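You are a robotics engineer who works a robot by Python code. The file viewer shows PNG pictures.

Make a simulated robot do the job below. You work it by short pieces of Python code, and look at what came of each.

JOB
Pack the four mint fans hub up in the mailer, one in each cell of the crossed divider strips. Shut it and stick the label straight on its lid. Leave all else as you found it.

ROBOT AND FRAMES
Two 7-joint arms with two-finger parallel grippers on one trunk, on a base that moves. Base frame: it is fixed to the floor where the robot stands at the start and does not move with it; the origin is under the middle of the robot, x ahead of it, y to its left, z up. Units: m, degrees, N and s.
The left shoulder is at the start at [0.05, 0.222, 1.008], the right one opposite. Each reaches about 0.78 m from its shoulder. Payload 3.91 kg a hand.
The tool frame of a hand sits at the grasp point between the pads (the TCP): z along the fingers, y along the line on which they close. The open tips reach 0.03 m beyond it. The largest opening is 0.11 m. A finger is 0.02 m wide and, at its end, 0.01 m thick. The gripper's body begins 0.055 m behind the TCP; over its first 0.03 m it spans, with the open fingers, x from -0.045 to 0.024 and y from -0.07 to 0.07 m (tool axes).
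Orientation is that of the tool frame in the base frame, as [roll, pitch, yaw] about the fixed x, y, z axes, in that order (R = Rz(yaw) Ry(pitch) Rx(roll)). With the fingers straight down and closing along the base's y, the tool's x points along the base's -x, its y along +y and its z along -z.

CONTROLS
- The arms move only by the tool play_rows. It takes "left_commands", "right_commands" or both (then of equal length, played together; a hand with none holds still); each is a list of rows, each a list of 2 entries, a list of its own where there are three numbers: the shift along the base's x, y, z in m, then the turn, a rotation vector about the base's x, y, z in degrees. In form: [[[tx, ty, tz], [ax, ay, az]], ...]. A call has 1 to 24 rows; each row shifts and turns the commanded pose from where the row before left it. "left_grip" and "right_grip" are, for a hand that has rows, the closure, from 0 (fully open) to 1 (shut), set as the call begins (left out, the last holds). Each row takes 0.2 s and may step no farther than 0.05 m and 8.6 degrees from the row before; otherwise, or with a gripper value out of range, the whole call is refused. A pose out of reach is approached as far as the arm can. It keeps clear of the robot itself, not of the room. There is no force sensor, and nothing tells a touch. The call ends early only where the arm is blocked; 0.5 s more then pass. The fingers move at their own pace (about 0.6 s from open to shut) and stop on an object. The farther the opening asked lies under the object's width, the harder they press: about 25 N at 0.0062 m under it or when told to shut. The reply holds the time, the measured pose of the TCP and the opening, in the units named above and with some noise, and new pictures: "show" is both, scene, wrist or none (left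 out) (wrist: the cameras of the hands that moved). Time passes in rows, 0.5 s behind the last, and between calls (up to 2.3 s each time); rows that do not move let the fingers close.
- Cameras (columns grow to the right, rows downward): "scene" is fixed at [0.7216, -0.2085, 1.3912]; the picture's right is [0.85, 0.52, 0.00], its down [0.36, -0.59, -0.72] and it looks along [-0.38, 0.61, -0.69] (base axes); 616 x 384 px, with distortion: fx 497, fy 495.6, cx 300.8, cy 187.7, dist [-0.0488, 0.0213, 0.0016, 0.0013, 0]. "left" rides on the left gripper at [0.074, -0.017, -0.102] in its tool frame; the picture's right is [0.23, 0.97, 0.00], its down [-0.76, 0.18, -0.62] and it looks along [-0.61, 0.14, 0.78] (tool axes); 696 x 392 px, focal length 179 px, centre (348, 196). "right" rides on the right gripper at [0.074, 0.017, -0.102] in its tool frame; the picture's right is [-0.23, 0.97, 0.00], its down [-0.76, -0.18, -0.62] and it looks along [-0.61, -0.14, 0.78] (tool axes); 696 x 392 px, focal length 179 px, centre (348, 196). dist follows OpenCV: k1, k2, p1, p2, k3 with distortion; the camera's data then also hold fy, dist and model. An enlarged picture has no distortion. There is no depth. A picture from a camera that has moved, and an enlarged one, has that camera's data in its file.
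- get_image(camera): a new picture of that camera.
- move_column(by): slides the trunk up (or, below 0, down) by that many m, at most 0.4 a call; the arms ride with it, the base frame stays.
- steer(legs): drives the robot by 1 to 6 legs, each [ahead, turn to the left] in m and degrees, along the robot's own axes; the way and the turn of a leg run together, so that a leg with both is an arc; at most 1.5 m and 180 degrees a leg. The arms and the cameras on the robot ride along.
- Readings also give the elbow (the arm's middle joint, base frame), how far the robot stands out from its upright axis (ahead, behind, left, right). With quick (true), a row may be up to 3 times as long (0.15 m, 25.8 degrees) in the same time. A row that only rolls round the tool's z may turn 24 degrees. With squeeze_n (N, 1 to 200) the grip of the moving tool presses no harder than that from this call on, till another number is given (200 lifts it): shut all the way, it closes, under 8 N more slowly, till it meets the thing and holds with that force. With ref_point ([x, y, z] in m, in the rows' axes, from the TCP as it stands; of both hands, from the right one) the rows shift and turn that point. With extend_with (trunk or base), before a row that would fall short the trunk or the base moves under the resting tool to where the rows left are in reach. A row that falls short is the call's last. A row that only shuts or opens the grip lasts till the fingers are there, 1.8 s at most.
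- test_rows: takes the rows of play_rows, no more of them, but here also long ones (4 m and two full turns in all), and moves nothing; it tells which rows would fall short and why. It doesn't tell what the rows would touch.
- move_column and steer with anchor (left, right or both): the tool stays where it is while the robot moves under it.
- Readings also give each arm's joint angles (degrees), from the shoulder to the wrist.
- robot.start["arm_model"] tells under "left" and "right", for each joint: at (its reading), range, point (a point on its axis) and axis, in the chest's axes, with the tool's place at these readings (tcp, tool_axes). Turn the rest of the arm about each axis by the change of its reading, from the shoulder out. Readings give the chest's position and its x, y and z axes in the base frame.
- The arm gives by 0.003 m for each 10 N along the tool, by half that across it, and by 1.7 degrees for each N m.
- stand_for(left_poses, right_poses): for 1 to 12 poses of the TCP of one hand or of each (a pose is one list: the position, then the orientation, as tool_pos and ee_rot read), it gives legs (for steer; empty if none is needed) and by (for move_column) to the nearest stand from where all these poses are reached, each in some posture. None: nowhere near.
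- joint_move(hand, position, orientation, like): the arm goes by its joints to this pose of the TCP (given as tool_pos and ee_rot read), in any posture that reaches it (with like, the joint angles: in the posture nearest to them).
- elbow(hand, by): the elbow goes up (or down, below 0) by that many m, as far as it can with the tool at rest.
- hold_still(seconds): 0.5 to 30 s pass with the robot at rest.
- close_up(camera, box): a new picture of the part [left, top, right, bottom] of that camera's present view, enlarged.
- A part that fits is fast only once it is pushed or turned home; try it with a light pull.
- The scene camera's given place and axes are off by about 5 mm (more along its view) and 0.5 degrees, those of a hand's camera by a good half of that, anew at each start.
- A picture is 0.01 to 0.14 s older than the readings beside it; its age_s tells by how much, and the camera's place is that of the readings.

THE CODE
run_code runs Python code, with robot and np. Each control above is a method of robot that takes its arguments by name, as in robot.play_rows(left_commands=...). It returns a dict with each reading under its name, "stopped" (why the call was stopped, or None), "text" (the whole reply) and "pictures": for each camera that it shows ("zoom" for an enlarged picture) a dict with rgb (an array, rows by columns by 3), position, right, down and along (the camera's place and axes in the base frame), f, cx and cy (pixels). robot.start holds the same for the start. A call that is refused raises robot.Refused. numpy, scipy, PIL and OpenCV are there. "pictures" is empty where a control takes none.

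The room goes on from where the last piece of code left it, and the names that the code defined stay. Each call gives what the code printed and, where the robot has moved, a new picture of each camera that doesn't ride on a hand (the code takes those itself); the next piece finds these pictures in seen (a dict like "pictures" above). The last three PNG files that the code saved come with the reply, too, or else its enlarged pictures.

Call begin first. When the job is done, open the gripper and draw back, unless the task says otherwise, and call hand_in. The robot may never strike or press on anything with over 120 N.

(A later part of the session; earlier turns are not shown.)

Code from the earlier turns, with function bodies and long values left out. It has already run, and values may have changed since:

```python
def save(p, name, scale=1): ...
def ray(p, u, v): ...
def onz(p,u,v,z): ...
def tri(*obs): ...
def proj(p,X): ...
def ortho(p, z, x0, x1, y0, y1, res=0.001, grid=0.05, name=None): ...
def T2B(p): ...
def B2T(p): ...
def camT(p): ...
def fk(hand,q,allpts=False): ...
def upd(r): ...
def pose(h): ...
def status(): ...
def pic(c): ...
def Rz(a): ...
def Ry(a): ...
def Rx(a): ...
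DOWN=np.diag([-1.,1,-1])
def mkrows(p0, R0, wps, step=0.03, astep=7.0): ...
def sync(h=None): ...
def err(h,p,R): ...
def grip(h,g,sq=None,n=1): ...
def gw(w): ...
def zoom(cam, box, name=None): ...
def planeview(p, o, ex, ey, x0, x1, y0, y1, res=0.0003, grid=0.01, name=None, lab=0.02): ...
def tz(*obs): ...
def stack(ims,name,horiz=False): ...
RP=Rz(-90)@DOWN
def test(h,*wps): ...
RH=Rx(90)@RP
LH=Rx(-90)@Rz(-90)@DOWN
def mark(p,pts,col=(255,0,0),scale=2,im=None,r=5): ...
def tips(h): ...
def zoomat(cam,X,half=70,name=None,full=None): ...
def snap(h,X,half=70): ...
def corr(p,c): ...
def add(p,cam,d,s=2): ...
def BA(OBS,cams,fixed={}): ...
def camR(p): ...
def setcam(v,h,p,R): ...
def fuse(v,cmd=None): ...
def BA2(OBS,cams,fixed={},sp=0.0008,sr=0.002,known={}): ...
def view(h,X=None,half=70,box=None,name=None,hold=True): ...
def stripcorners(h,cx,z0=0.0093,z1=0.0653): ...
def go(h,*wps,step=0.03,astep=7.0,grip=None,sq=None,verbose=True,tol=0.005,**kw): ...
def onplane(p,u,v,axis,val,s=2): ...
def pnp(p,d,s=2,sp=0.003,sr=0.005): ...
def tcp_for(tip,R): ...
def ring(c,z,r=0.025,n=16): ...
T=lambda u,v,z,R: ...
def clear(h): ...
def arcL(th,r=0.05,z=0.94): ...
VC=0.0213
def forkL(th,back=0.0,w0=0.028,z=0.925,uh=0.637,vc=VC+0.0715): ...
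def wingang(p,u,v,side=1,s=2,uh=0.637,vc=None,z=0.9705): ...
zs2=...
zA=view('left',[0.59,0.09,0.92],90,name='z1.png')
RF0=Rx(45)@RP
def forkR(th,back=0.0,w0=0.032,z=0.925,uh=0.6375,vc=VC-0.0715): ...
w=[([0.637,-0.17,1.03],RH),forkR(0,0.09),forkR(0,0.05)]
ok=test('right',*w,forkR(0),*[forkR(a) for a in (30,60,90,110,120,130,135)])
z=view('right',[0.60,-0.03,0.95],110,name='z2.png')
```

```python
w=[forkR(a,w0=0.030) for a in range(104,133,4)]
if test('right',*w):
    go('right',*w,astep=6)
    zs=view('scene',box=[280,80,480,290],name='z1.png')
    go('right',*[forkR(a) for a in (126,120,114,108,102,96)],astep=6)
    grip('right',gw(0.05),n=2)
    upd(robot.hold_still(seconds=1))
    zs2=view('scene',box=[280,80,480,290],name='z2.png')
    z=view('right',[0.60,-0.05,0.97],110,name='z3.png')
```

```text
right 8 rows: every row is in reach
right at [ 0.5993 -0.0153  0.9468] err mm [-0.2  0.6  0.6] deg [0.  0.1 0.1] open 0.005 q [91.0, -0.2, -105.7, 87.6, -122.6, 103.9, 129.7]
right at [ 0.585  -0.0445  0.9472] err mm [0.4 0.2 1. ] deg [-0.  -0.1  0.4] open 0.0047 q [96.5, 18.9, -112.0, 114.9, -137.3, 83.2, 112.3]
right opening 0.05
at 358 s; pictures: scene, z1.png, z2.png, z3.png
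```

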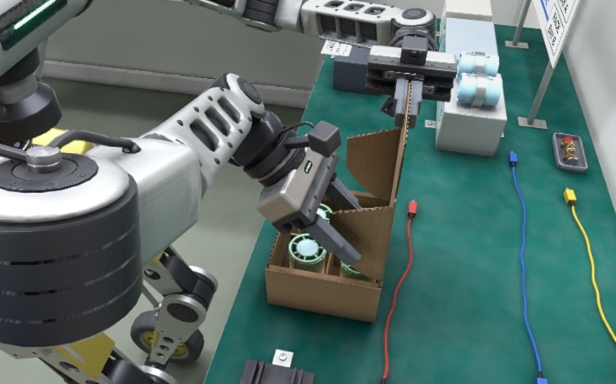

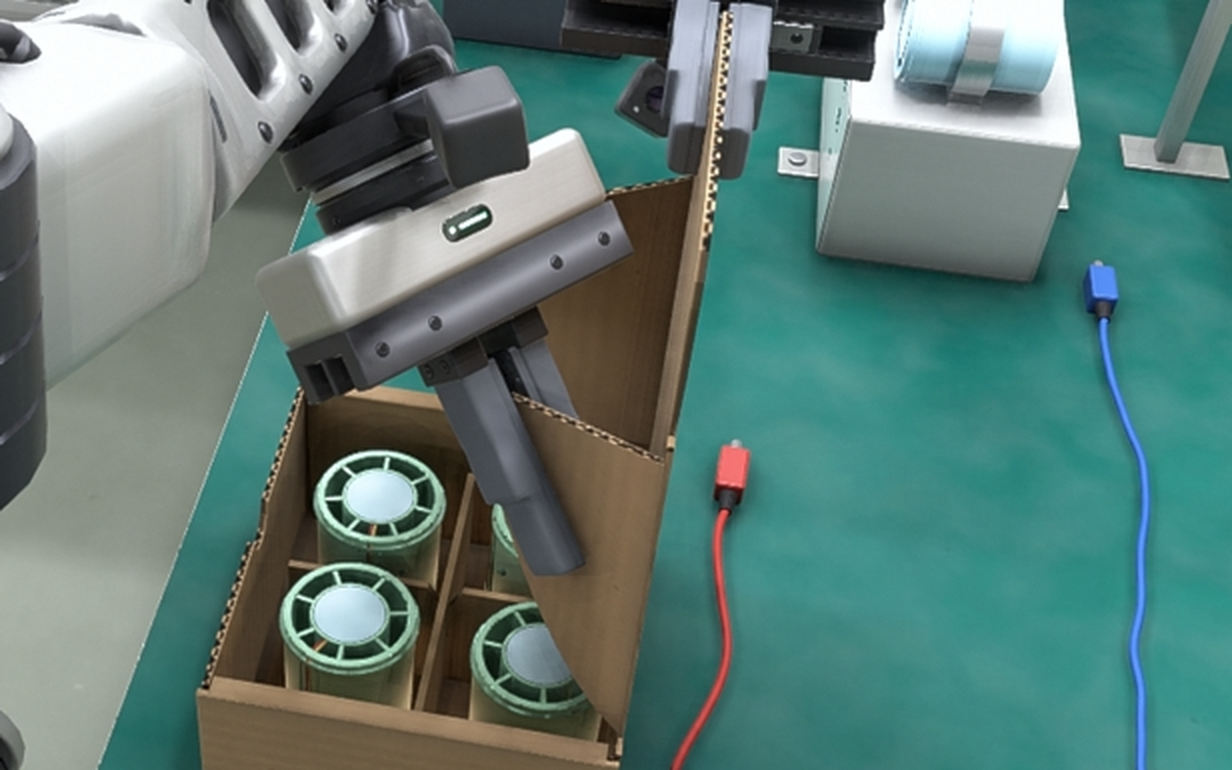

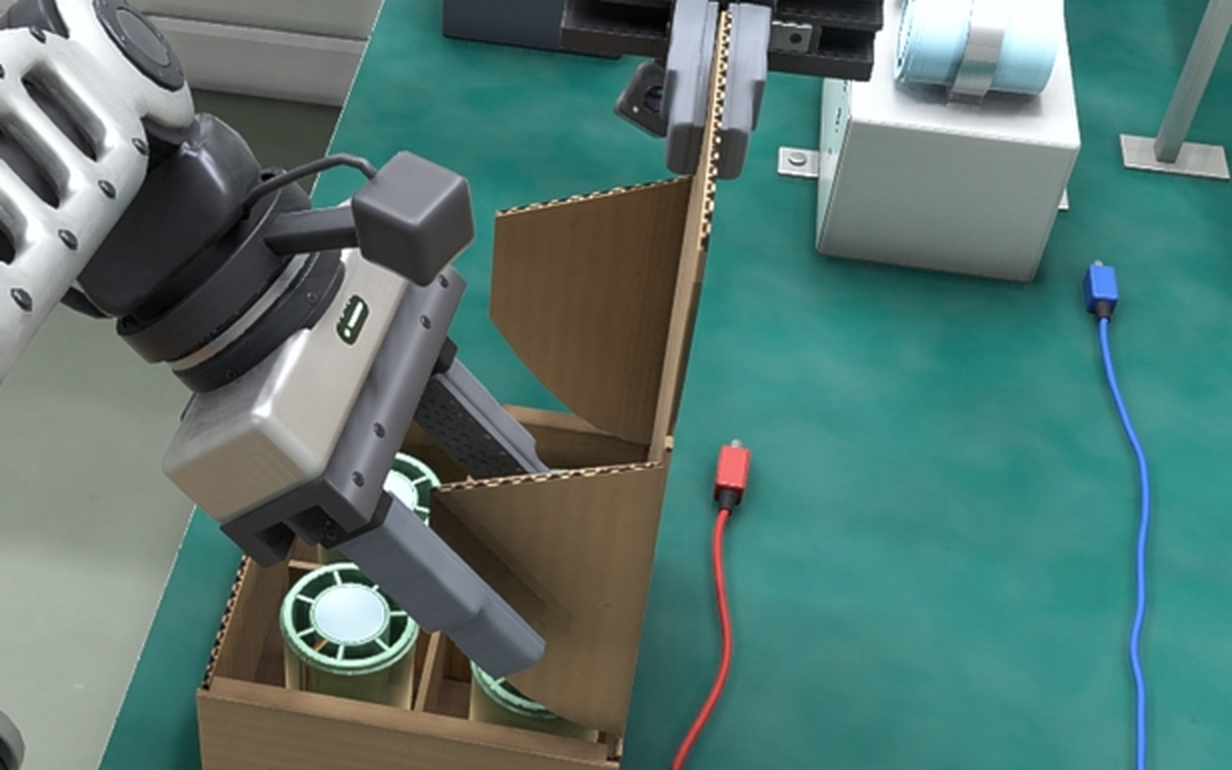

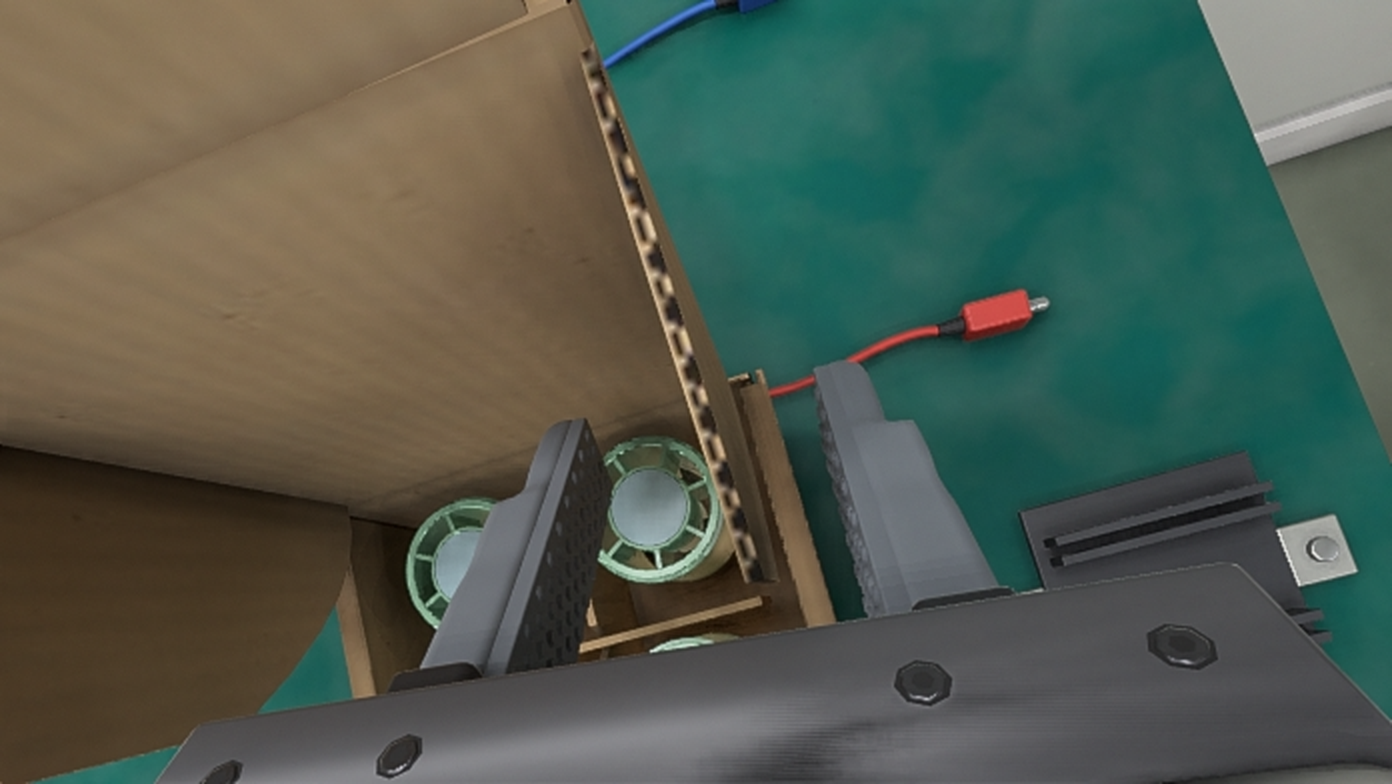

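```python
print(wingang(zs2,435,490,-1), wingang(zs2,497,212,1), onplane(z,753,580,2,0.9705), onplane(z,590,50,2,0.9955))
go('right',forkR(92,0.03),forkR(90,0.085),step=0.015)
zB=view('right',[0.60,-0.04,0.93],90,name='z1.png')
Rf=Rz(-90)@RF0
go('right',T(0.51,0.038,0.975,Rf))
zC=view('right',[0.58,0.02,0.92],110,name='z2.png')
zs=view('scene',box=[280,80,480,290],name='z3.png',hold=False)
```

```text
(np.float64(90.35906106015938), np.float64(0.0675974354603992)) (np.float64(90.18157684071834), np.float64(0.06921829674535805)) [ 0.5675 -0.0515  0.9705] [ 0.6372 -0.0517  0.9955]
right at [ 0.5247 -0.0503  1.0075] err mm [ 0.6 -0.1  1.2] deg [-0.1 -0.1  0.1] open 0.05 q [104.0, 23.2, -106.4, 130.9, -130.1, 88.8, 112.2]
right at [0.4909 0.0372 0.9977] err mm [ 2.1 -0.8  1.5] deg [-0.1 -0.  -0. ] open 0.05 q [101.6, 2.7, -103.4, 121.4, -125.8, 96.0, 120.9]
at 361 s; pictures: scene, z1.png, z2.png, z3.png
```

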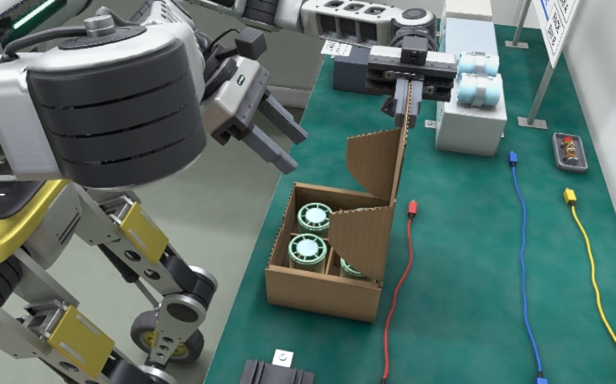

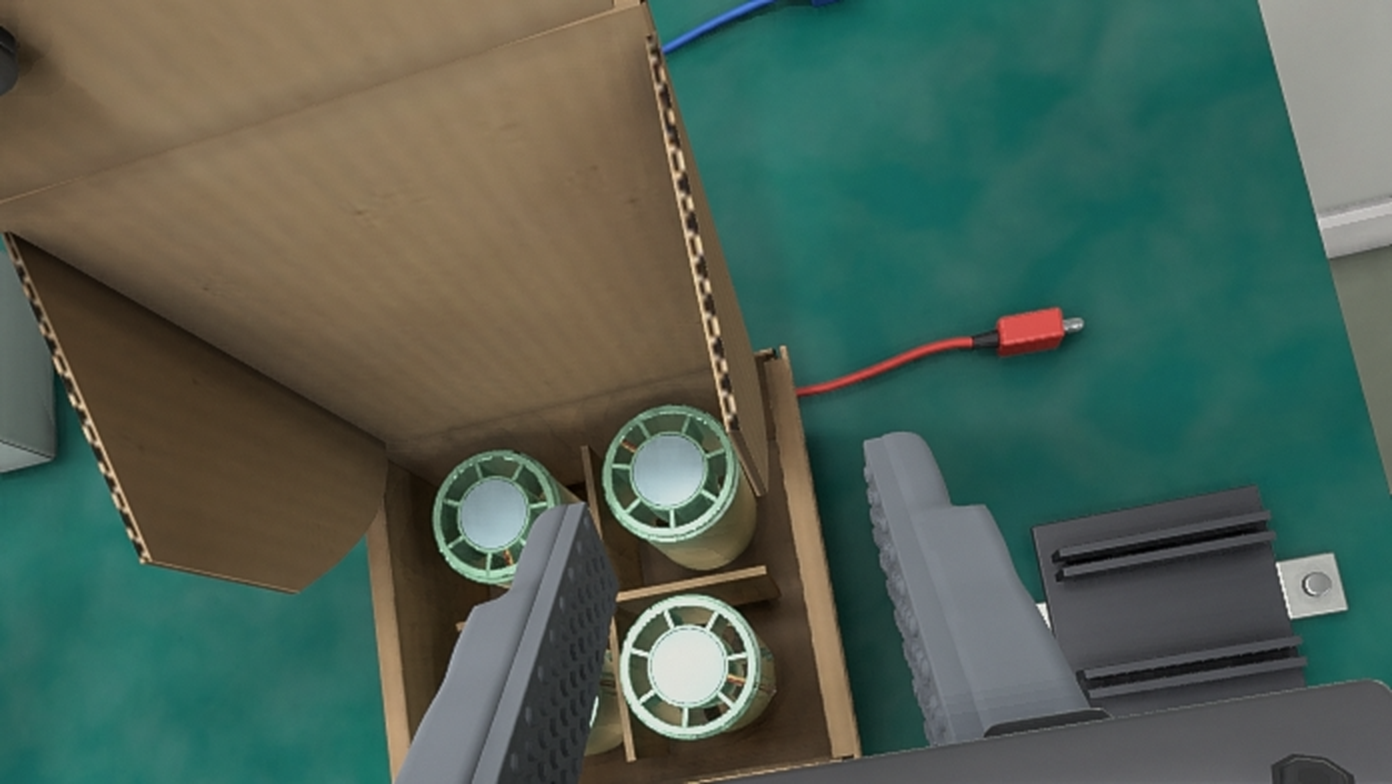

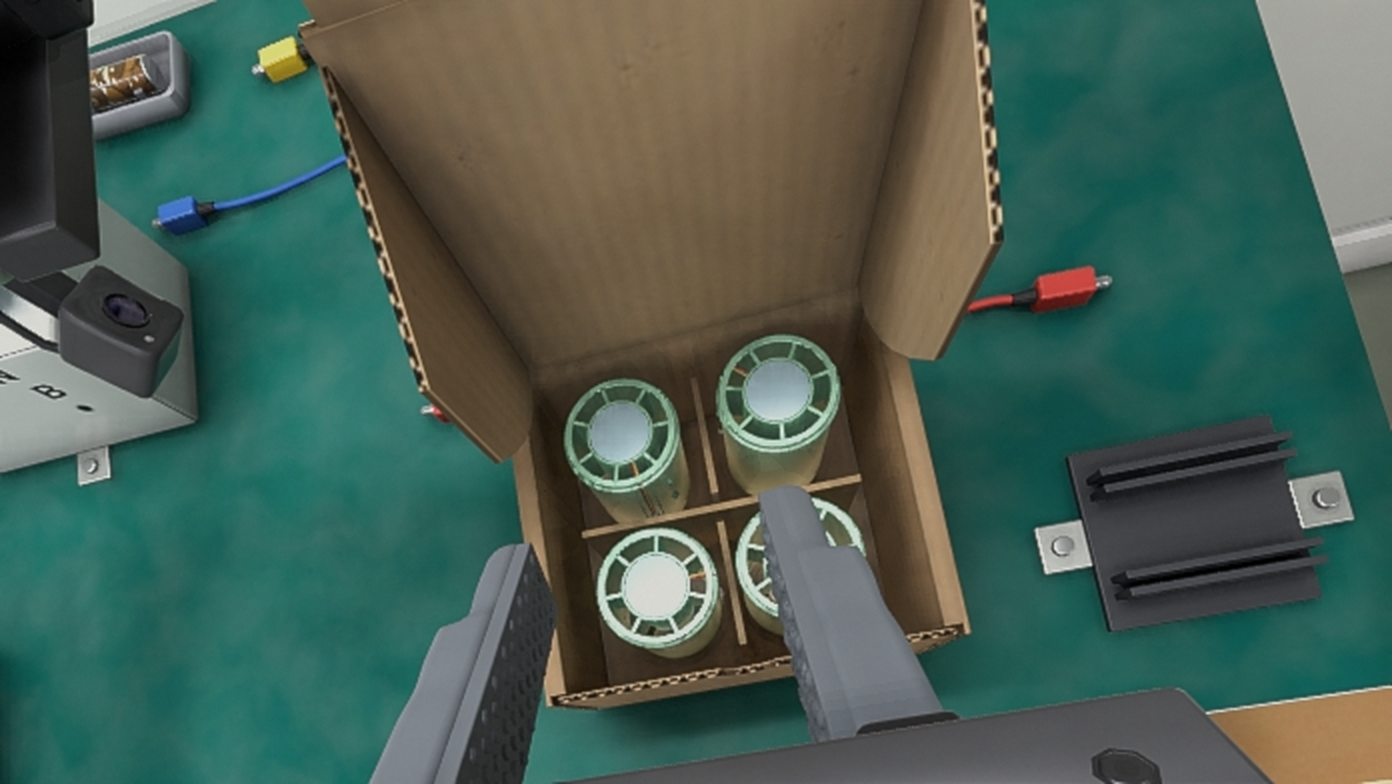

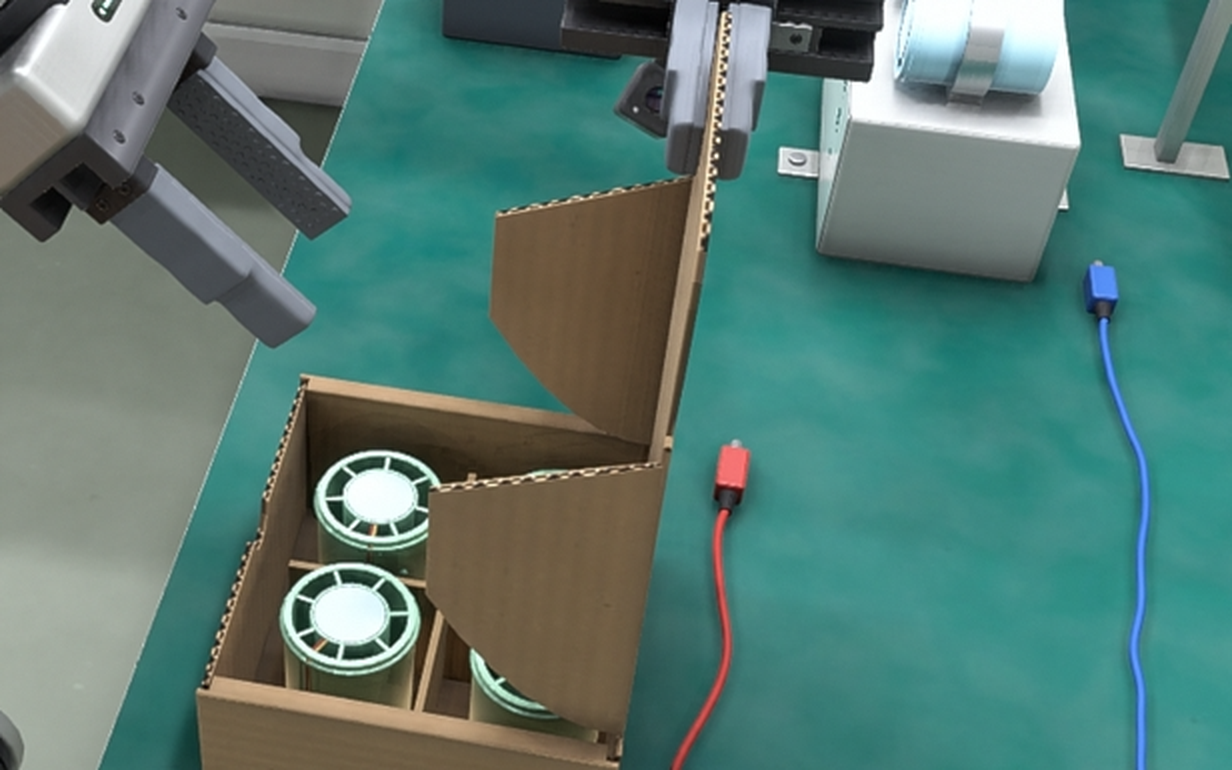

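```python
print('Lwing top outer', tz((zB,146,562,2),(zC,425,392,2),(zs,497,212,2)))
print('Lwing low outer', tz((zB,298,592,2),(zC,500,460,2),(zs,490,316,2)))
print('Lwing root', tz((zB,8,234,2),(zC,326,68,2)))
print('Rwing top outer', tz((zB,732,430,2),(zC,996,241,2),(zs,431,490,2)))
print('Rwing low outer', tz((zB,762,494,2),(zC,937,358,2),(zs,426,592,2)))
print('lid corner L', tz((zC,303,30,2),(zA,640,728,2)), onplane(zC,303,30,0,0.636))
print('lid corner R', tz((zB,645,4,2),(zs,669,445,2)))
print('box FL', tz((zC,548,708,2),(zs,302,375,2)), 'FR', tz((zC,970,633,2),(zs,197,690,2)))
print('box BR', tz((zB,786,347,2),(zs,618,768,2)))
print('strip front', onplane(zC,744,644,2,0.840))
planeview(zC,[0,0,0.861],[0,-1,0],[1,0,0],-0.13,0.08,0.46,0.66,0.00025,grid=0.005,lab=0.01,name='o1.png')
planeview(zs,[0,VC-0.073,0],[1,0,0],[0,0,1],0.53,0.68,0.84,1.03,0.00025,grid=0.005,lab=0.01,name='o2.png')
```

```text
Lwing top outer (array([0.5677, 0.0895, 0.9723]), [0.0003, 0.0009, 0.0006])
Lwing low outer (array([0.5688, 0.0885, 0.9235]), [0.0001, 0.0002, 0.0002])
Lwing root (array([0.6347, 0.091 , 0.9983]), [0.0005, 0.0005])
Rwing top outer (array([ 0.5681, -0.0516,  0.9719]), [0.0002, 0.0006, 0.0004])
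Rwing low outer (array([ 0.5687, -0.0518,  0.9232]), [0.0004, 0.0004, 0.0])
lid corner L (array([0.6383, 0.092 , 1.0035]), [0.0, 0.0]) [0.636  0.091  1.0051]
lid corner R (array([ 0.6367, -0.0516,  1.0053]), [0.0014, 0.0014])
box FL (array([0.4897, 0.1052, 0.8609]), [0.0003, 0.0003]) FR (array([ 0.4899, -0.0631,  0.8625]), [0.0005, 0.0005])
box BR (array([ 0.6396, -0.0642,  0.8623]), [0.0001, 0.0001])
strip front [0.5036 0.0204 0.84  ]
at 361 s; pictures: o1.png, o2.png
```

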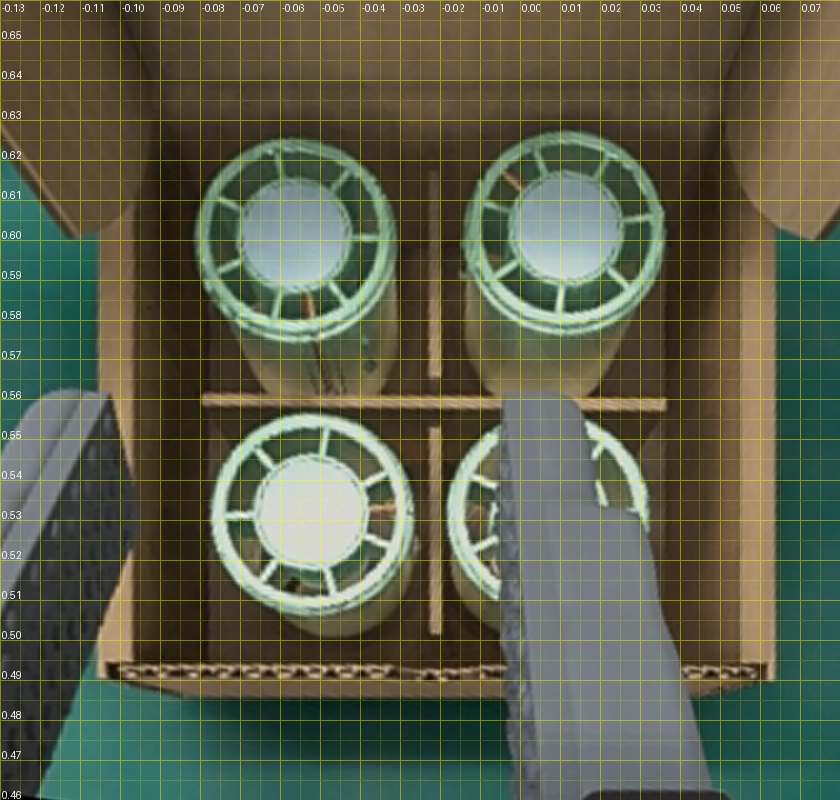

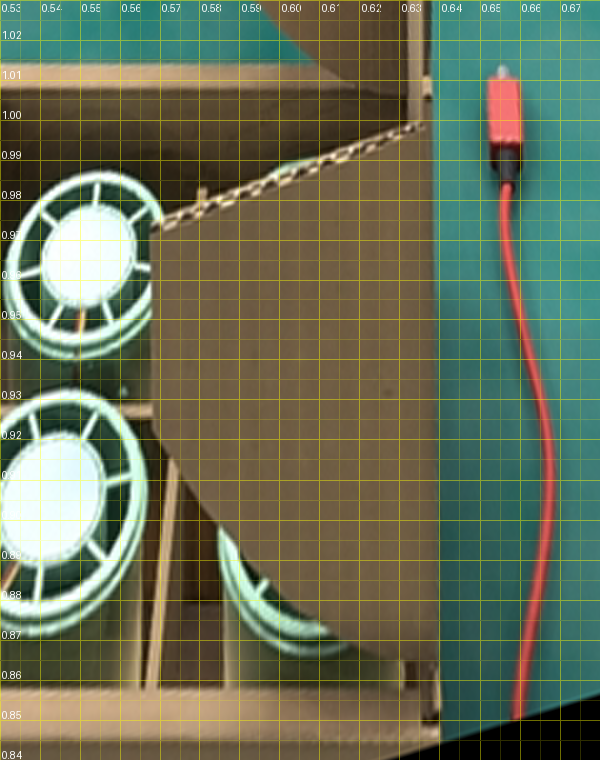

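```python
go('right',T(0.50,-0.15,0.99,Rz(-60)@RF0),T(0.55,-0.30,0.95,Rz(-15)@RF0),astep=6)
grip('left',gw(0.03),n=2)
go('left',([0.637,0.15,1.052],LH),step=0.02)
LH2=Ry(180)@LH
HU,HZ,LL=0.638,0.862,0.142
def crease(b): 
    b=np.radians(b); return np.array([HU-LL*np.cos(b),0,HZ+LL*np.sin(b)])
def dirv(a): 
    a=np.radians(a); return np.array([-np.cos(a),0,np.sin(a)])
def pinch(b,g,v=0.085,l=0.048):
    P=crease(b)+l*dirv(b-g); P[1]=v
    return (P,Ry(-(90-b+g))@LH2)
w=[([0.62,0.16,1.052],Ry(60)@LH),([0.62,0.16,1.052],Ry(120)@LH),([0.62,0.16,1.052],LH2),pinch(90,0,0.14)]
ok=test('left',*w,pinch(90,0),pinch(90,45),pinch(90,85),pinch(65,85),pinch(42,85))
if ok:
    go('left',*w)
    z=view('left',[0.637,0.06,1.03],90,name='z2.png')
    zs=view('scene',box=[280,50,480,290],name='z3.png',hold=False)
```

```text
NOTE ['right hand out of reach, approached as far as the arm can: row 4 (row 4: joint 4 at its end (1 is at the shoulder); short by 0.003 m and 0.0 degrees)']
OFF right [ 0.4862 -0.0741  1.0049] (array([-0.0583,  0.2464,  0.0337]), array([ -0.1502,   0.145 , -57.9999])) [107.3, 36.0, -110.6, 143.8, -136.2, 76.7, 101.2]
Traceback (most recent call last):
  File "code79", line 2, in <module>
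    go('right',T(0.50,-0.15,0.99,Rz(-60)@RF0),T(0.55,-0.30,0.95,Rz(-15)@RF0),astep=6)
    ~~^^^^^^^^^^^^^^^^^^^^^^^^^^^^^^^^^^^^^^^^^^^^^^^^^^^^^^^^^^^^^^^^^^^^^^^^^^^^^^^
  File "code26", line 25, in go
    raise RuntimeError('off aim')
RuntimeError: off aim
at 363 s; pictures: scene
```

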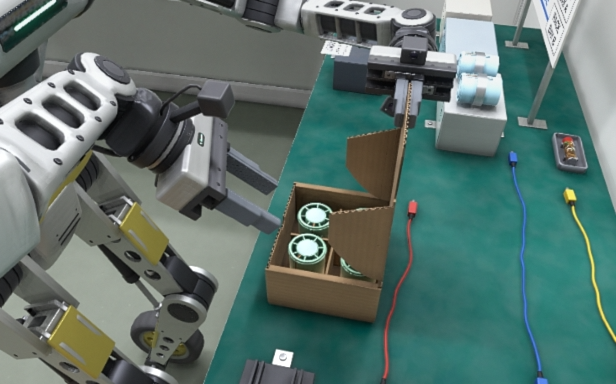

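```python
w=[T(0.525,-0.11,0.98,Rz(-40)@RF0),T(0.60,-0.22,0.96,RF0)]
assert test('right',*w)
go('right',*w,astep=6)
grip('left',gw(0.03),n=2)
go('left',([0.637,0.15,1.052],LH),step=0.02)
LH2=Ry(180)@LH
HU,HZ,LL=0.638,0.862,0.142
def crease(b): 
    b=np.radians(b); return np.array([HU-LL*np.cos(b),0,HZ+LL*np.sin(b)])
def dirv(a): 
    a=np.radians(a); return np.array([-np.cos(a),0,np.sin(a)])
def pinch(b,g,v=0.085,l=0.048):
    P=crease(b)+l*dirv(b-g); P[1]=v
    return (P,Ry(-(90-b+g))@LH2)
w=[([0.62,0.16,1.052],Ry(60)@LH),([0.62,0.16,1.052],Ry(120)@LH),([0.62,0.16,1.052],LH2),pinch(90,0,0.14)]
ok=test('left',*w,pinch(90,0),pinch(90,45),pinch(90,85),pinch(65,85),pinch(42,85))
if ok:
    go('left',*w)
    z=view('left',[0.637,0.06,1.03],90,name='z2.png')
    zs=view('scene',box=[280,50,480,290],name='z3.png',hold=False)
```

```text
right 2 rows: every row is in reach
right at [ 0.6006 -0.2388  0.9807] err mm [ 0.6  2.4 -0.5] deg [ 0.3 -0.1  0.2] open 0.05 q [94.8, 60.2, -105.5, 85.0, -41.0, 65.3, -81.0]
left opening 0.0301
left at [0.6374 0.1498 1.0523] err mm [ 0.4 -0.2  0.3] deg [ 0.2 -0.  -0.1] open 0.0301 q [49.7, 40.5, -40.1, 73.3, 142.4, -73.6, -80.4]
left 9 rows: every row is in reach
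left at [0.639  0.1382 1.0518] err mm [ 1.  -1.8 -0.2] deg [-0.3 -0.1 -0.1] open 0.0301 q [49.5, 38.9, -39.5, 73.5, 141.4, -72.9, 100.0]
at 375 s; pictures: scene, z2.png, z3.png
```

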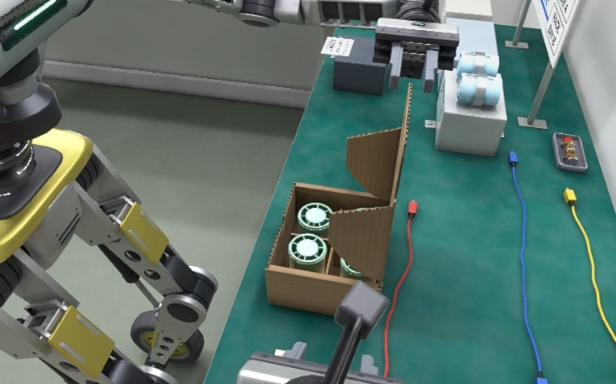

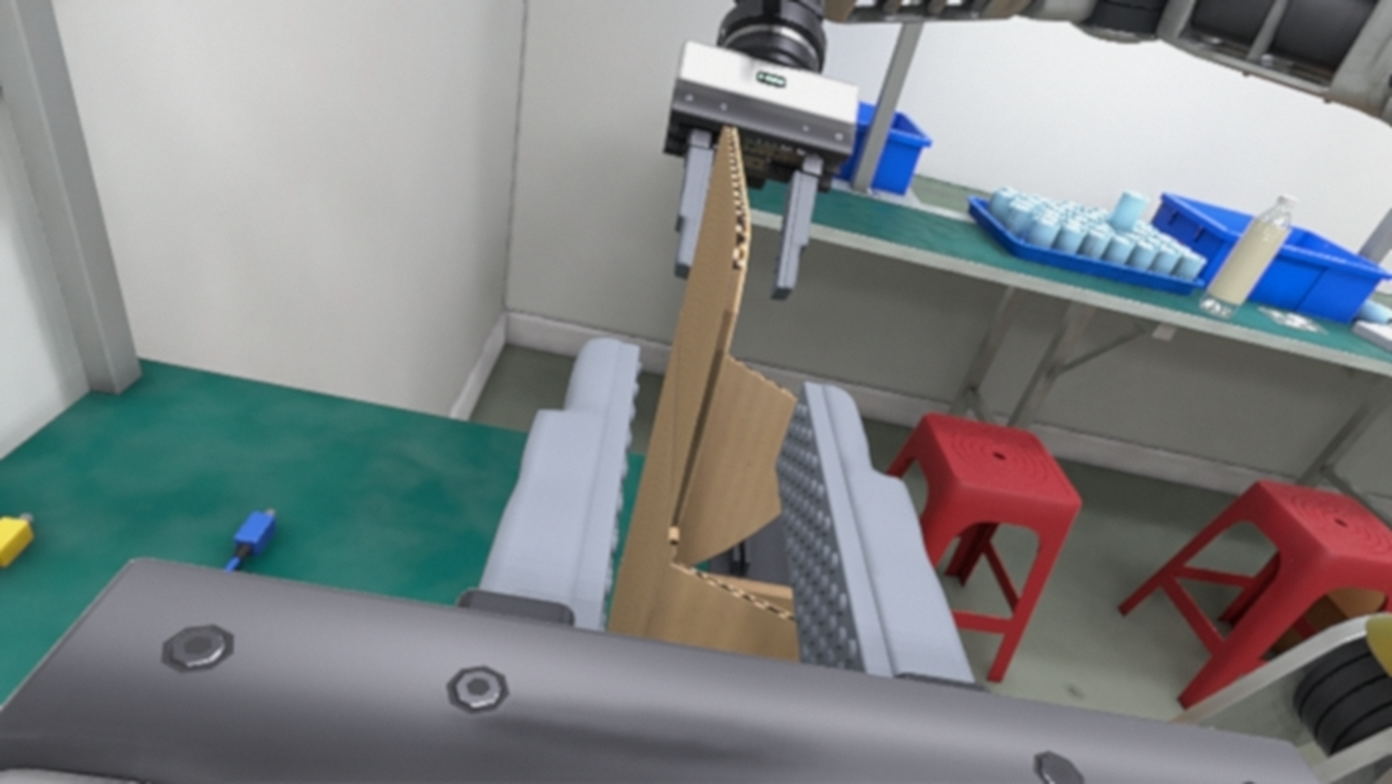

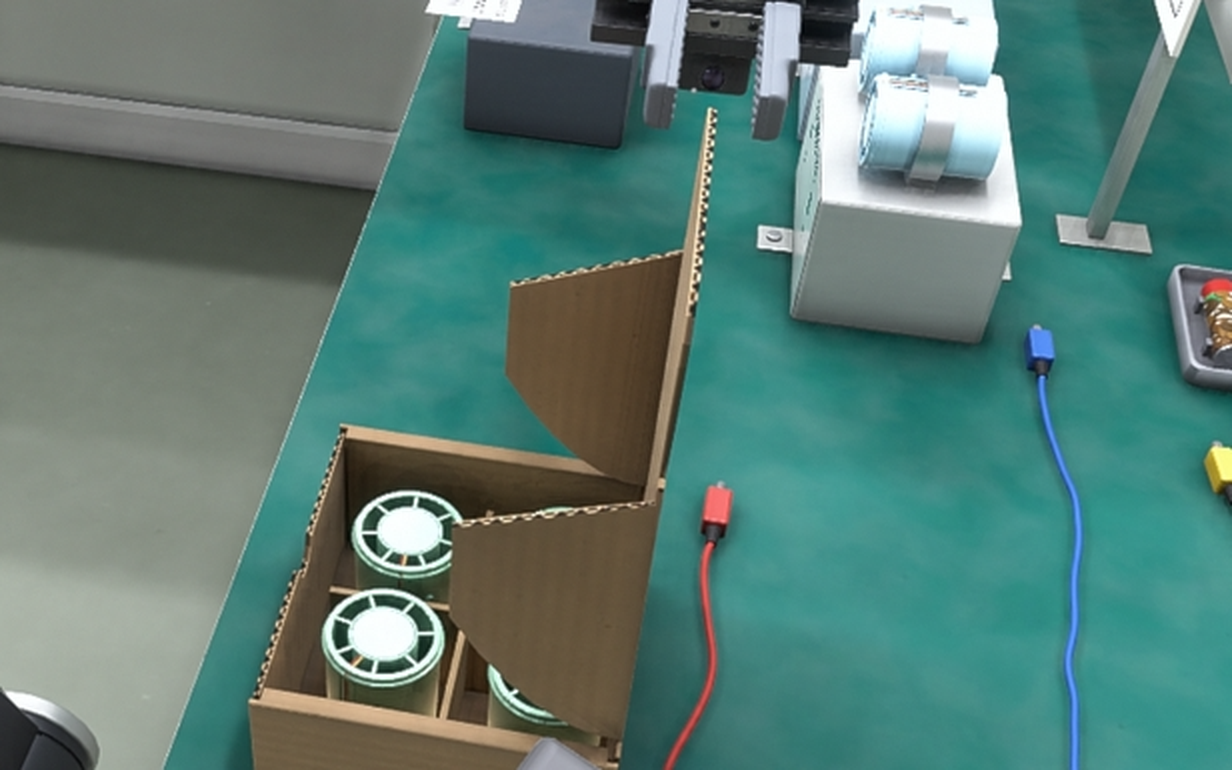

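```python
go('left',pinch(90,0),step=0.012)
grip('left',gw(0.012),n=1); grip('left',1.0,n=2)
go('left',*[pinch(90,g) for g in range(5,46,5)])
zs=view('scene',box=[250,60,480,330],name='z1.png')
go('left',*[pinch(90,g) for g in range(50,81,5)])
zs=view('scene',box=[250,60,480,330],name='z2.png')
z=view('left',[0.60,0.06,0.98],110,name='z3.png')
```

```text
left at [0.6392 0.0829 1.053 ] err mm [ 1.2 -2.1  1. ] deg [-0.3 -0.3 -0. ] open 0.0301 q [50.0, 34.1, -41.7, 76.8, 137.7, -65.9, 102.4]
left opening 0.0124
left opening 0.0021
left at [0.604  0.0845 1.0389] err mm [-0.1 -0.5  1. ] deg [-0.1  0.2 -0.4] open 0.0021 q [39.7, 33.6, -32.0, 86.2, 129.6, -66.5, 62.5]
left at [0.5901 0.0836 1.0138] err mm [-0.6 -1.4  1.5] deg [ 0.   0.4 -0.2] open 0.0021 q [33.2, 31.1, -26.7, 87.8, 124.8, -68.8, 27.1]
at 384 s; pictures: scene, z1.png, z2.png, z3.png
```

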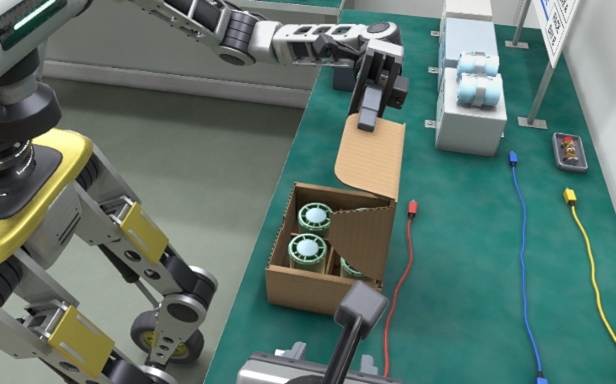

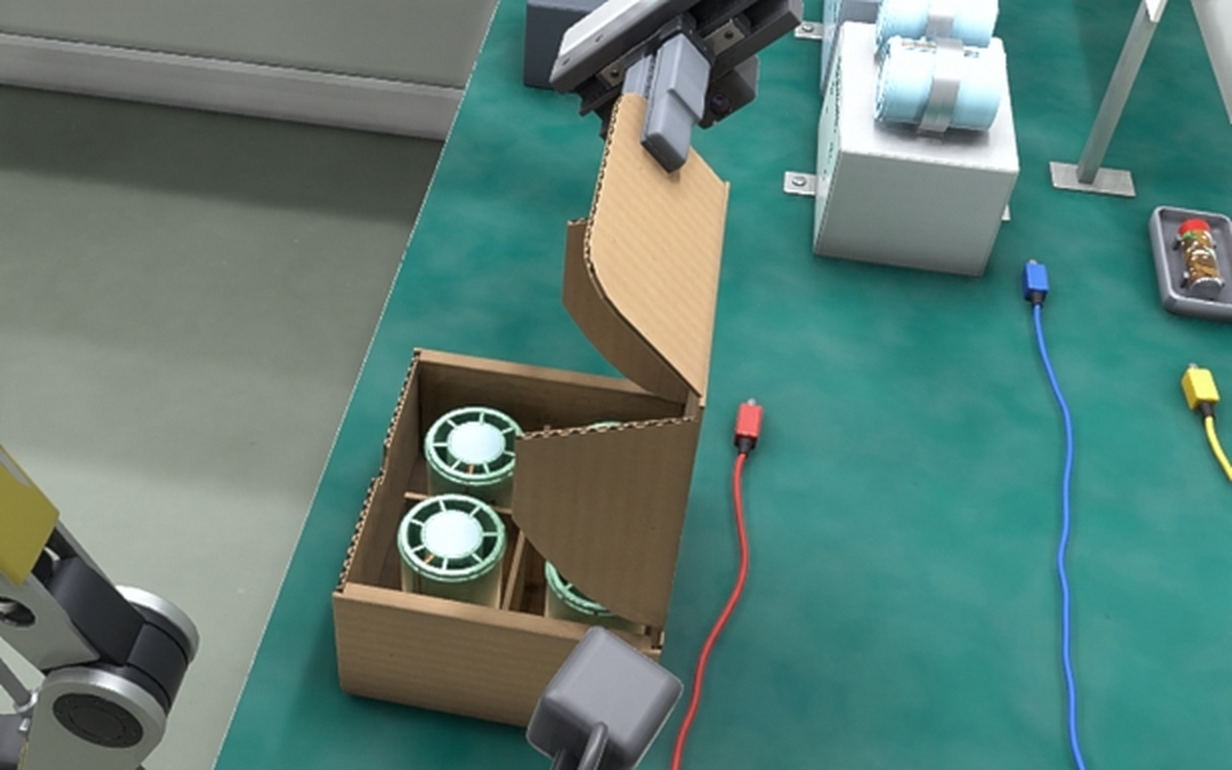

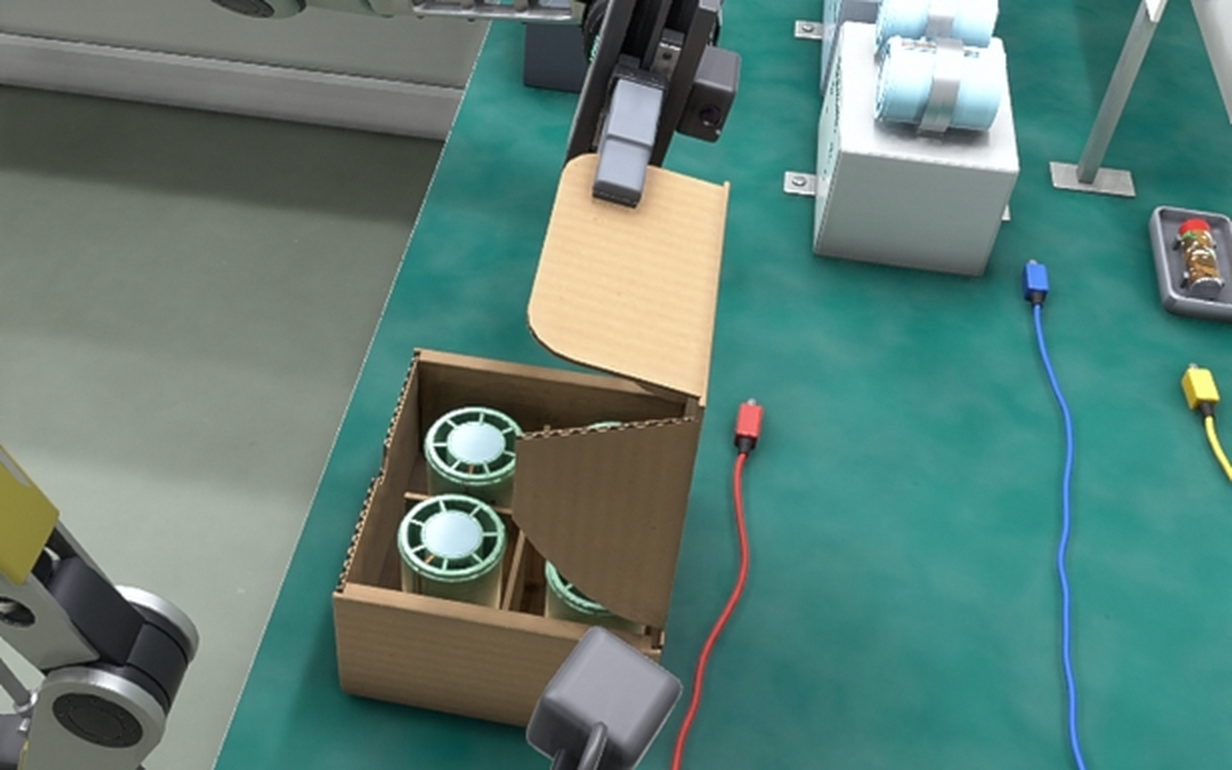

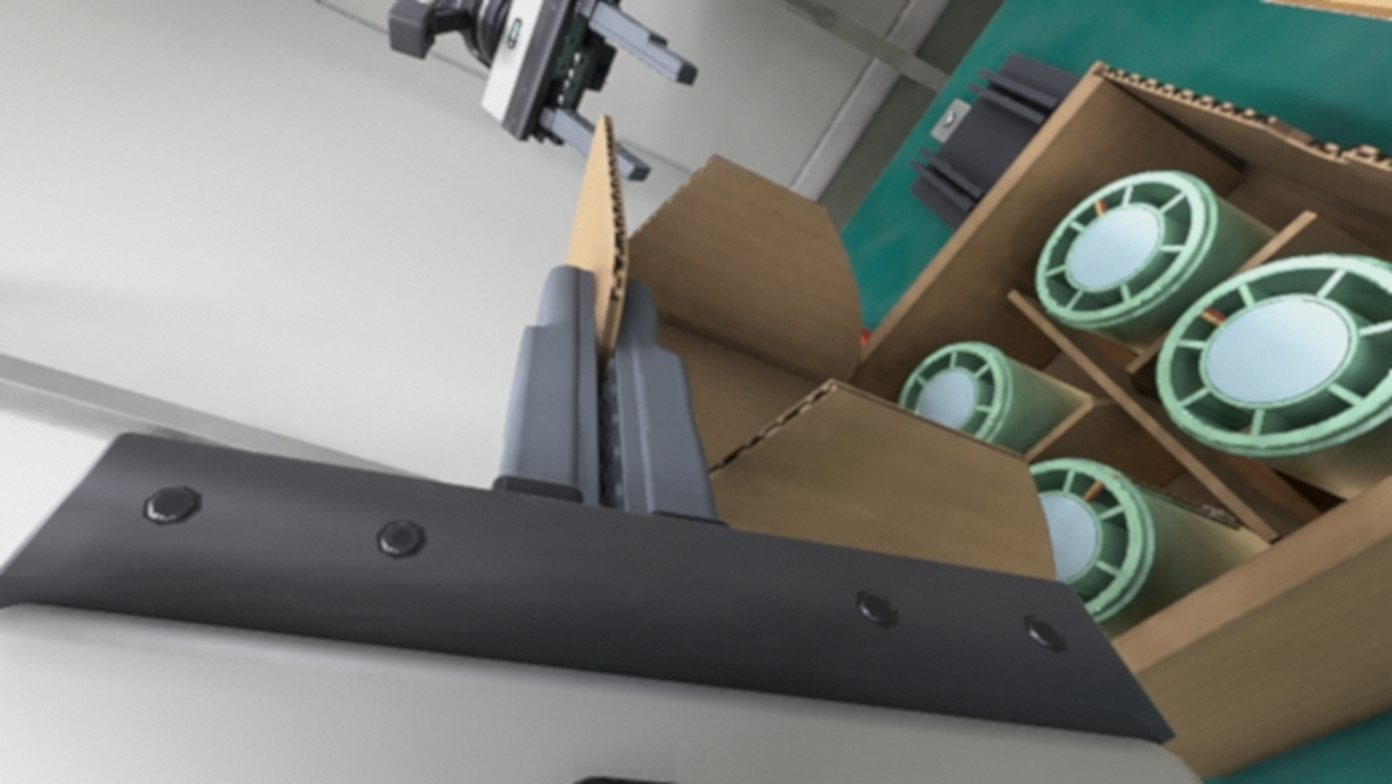

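```python
go('left',*[pinch(b,80) for b in range(86,61,-4)]); status()
zs=view('scene',box=[250,100,450,330],name='z1.png')
z=view('left',[0.60,0.06,0.90],110,name='z2.png')
zr=view('right',[0.60,-0.05,0.89],60,name='z3.png',hold=False)
```

```text
left at [0.5254 0.0834 0.9728] err mm [-0.3 -1.6  0.3] deg [-0.   0.2 -0. ] open 0.0021 q [16.7, 32.0, -19.9, 100.6, 120.3, -67.6, -2.3]
left p [0.5254 0.0834 0.9728] x [-0.952  0.    -0.306] z [-0. -1.  0.] open 0.0021 q [16.7, 32.0, -19.9, 100.6, 120.3, -67.6, -2.3] elb [0.2582 0.3731 0.9199]
right p [ 0.5992 -0.2386  0.9798] x [-0.001  0.706  0.708] z [ 0.001  0.708 -0.706] open 0.05 q [95.1, 60.4, -105.5, 85.2, -41.2, 65.2, -80.6] elb [ 0.3334 -0.472   1.1676]
t 385.5 base [0.1129, 0.0428, 18.9] chest [0.1189 0.0001 1.158 ] travel [-0.4, 0.082] out [0.536, 0.293, 0.445, 0.535]
at 386 s; pictures: scene, z1.png, z2.png, z3.png
```

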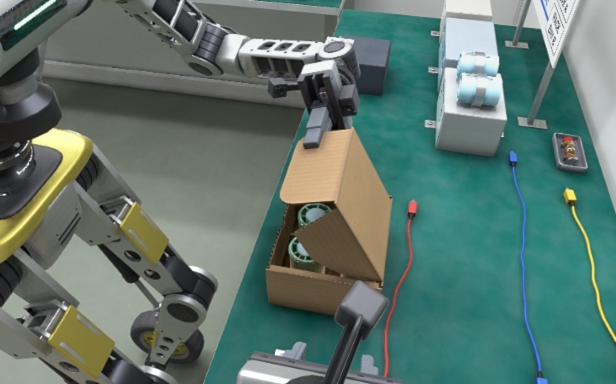

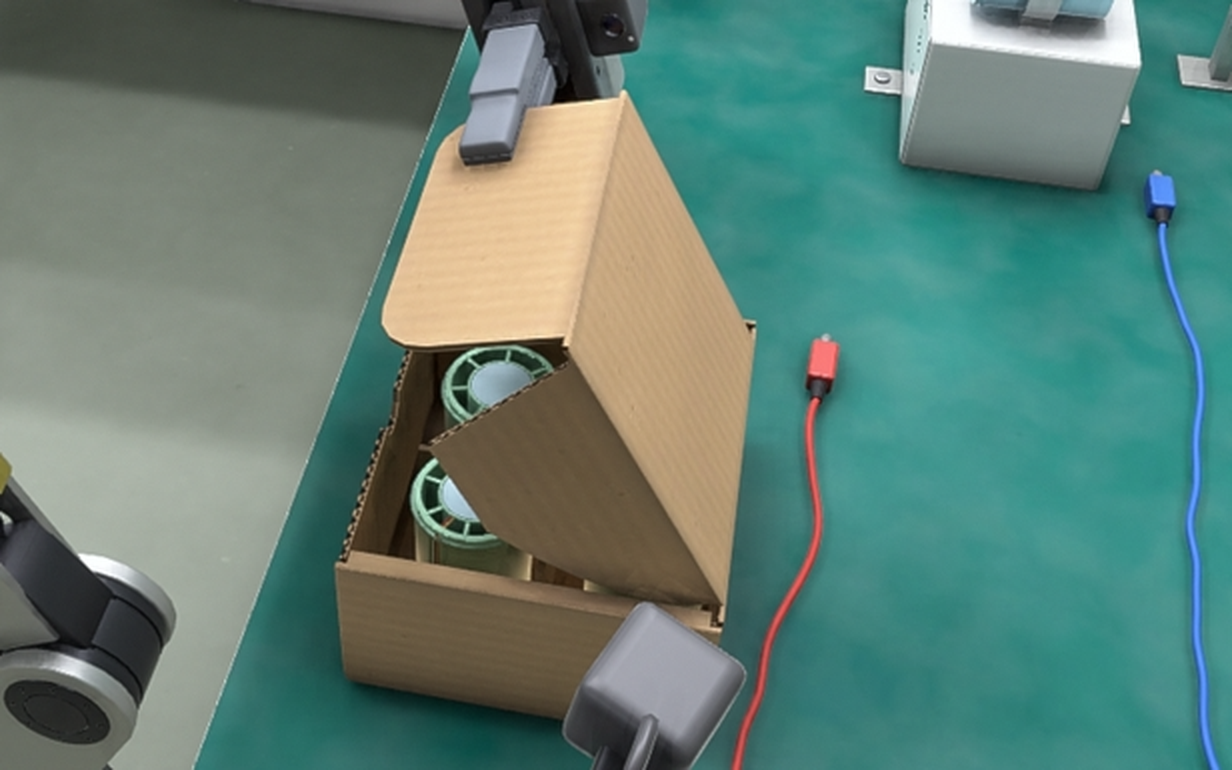

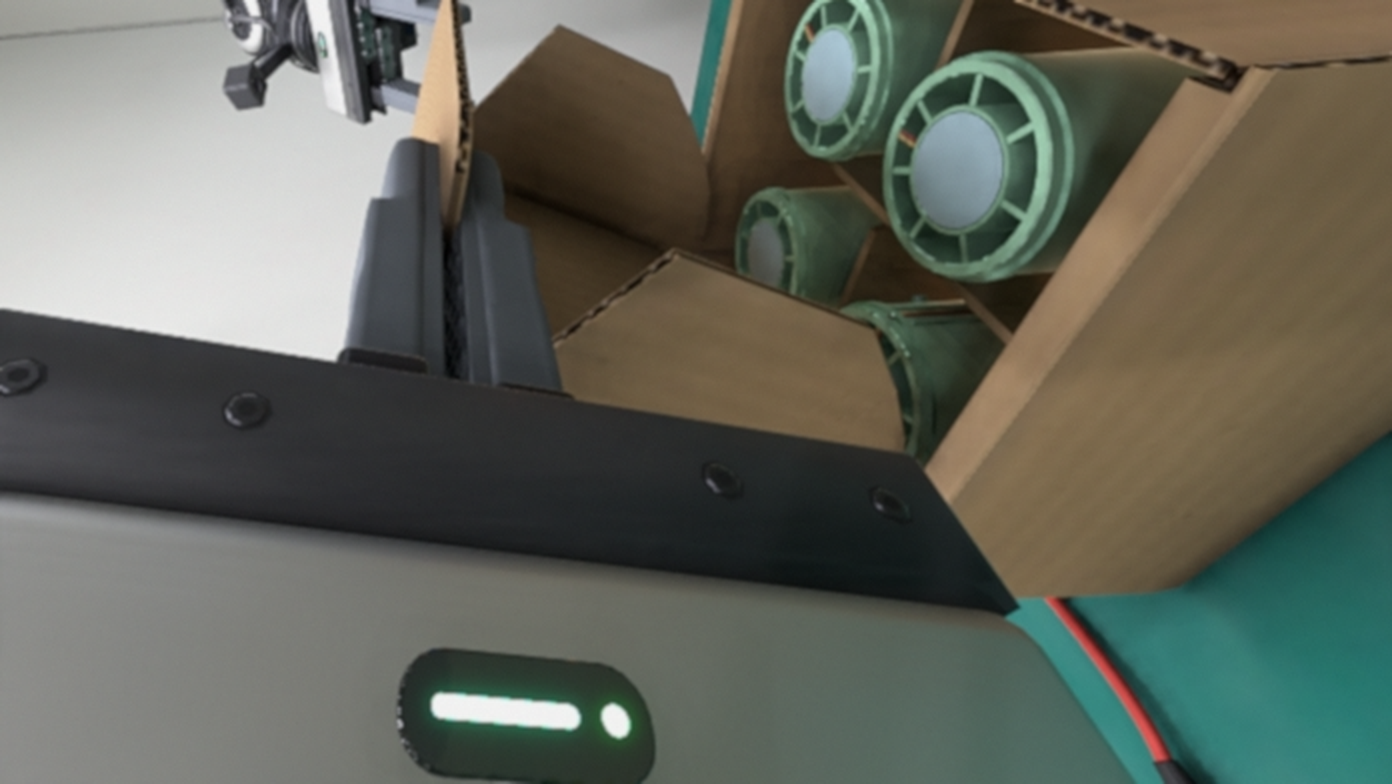

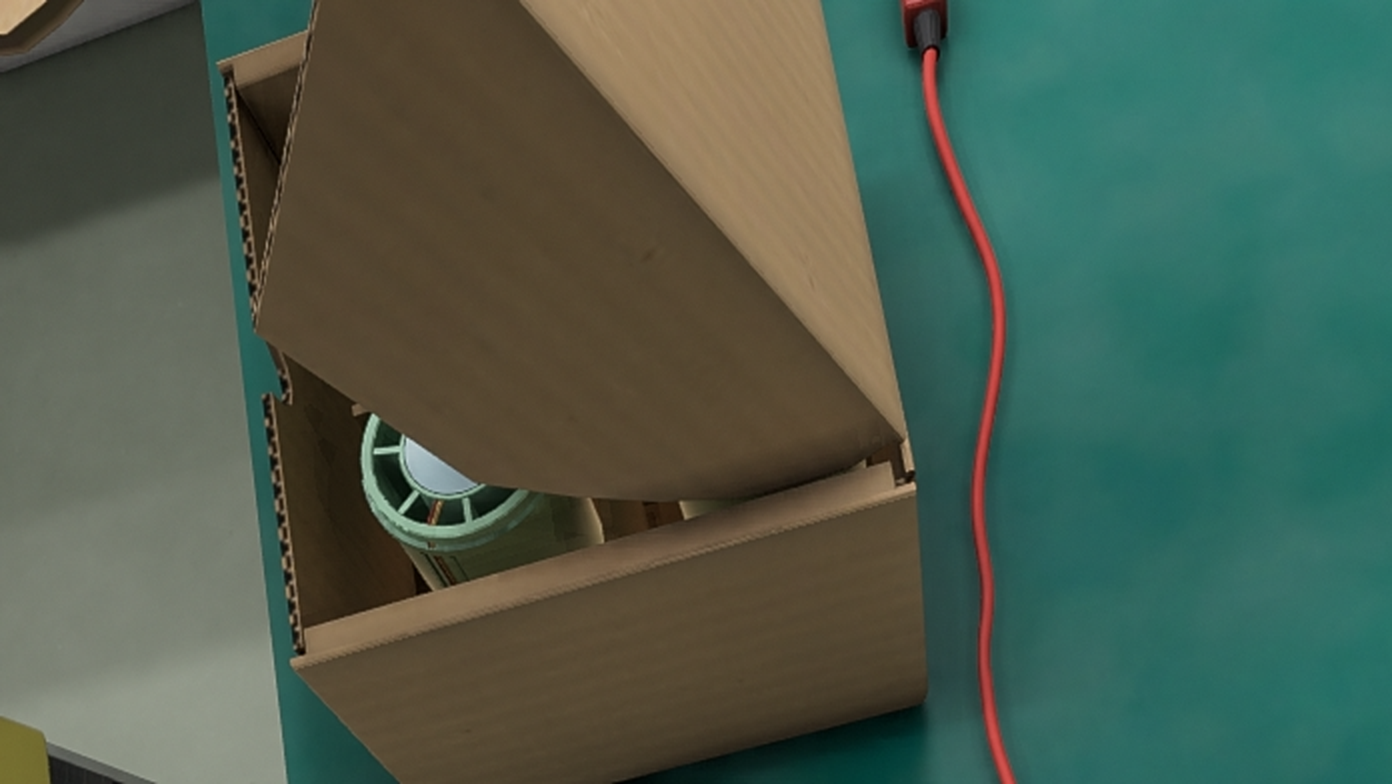

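```python
go('left',*[pinch(b,80) for b in range(58,41,-4)]); status()
zs=view('scene',box=[230,120,430,330],name='z1.png')
z=view('left',[0.57,0.06,0.89],110,name='z2.png')
zr=view('right',[0.56,-0.05,0.90],60,name='z3.png',hold=False)
```

```text
left at [0.4952 0.0836 0.9274] err mm [ 0.6 -1.4 -0.1] deg [0.1 0.2 0.2] open 0.0021 q [7.4, 30.1, -17.3, 101.6, 118.0, -69.2, -28.8]
left p [0.4952 0.0836 0.9274] x [-0.79  -0.001 -0.613] z [ 0.003 -1.    -0.001] open 0.0021 q [7.4, 30.1, -17.3, 101.6, 118.0, -69.2, -28.8] elb [0.2207 0.367  0.9028]
right p [ 0.5991 -0.2388  0.9799] x [-0.001  0.706  0.708] z [ 0.002  0.708 -0.706] open 0.05 q [95.1, 60.5, -105.5, 85.2, -41.2, 65.3, -80.5] elb [ 0.3334 -0.472   1.1676]
t 387.9 base [0.1129, 0.0428, 18.9] chest [0.1188 0.     1.1578] travel [-0.4, 0.082] out [0.536, 0.293, 0.436, 0.535]
at 389 s; pictures: scene, z1.png, z2.png, z3.png
```

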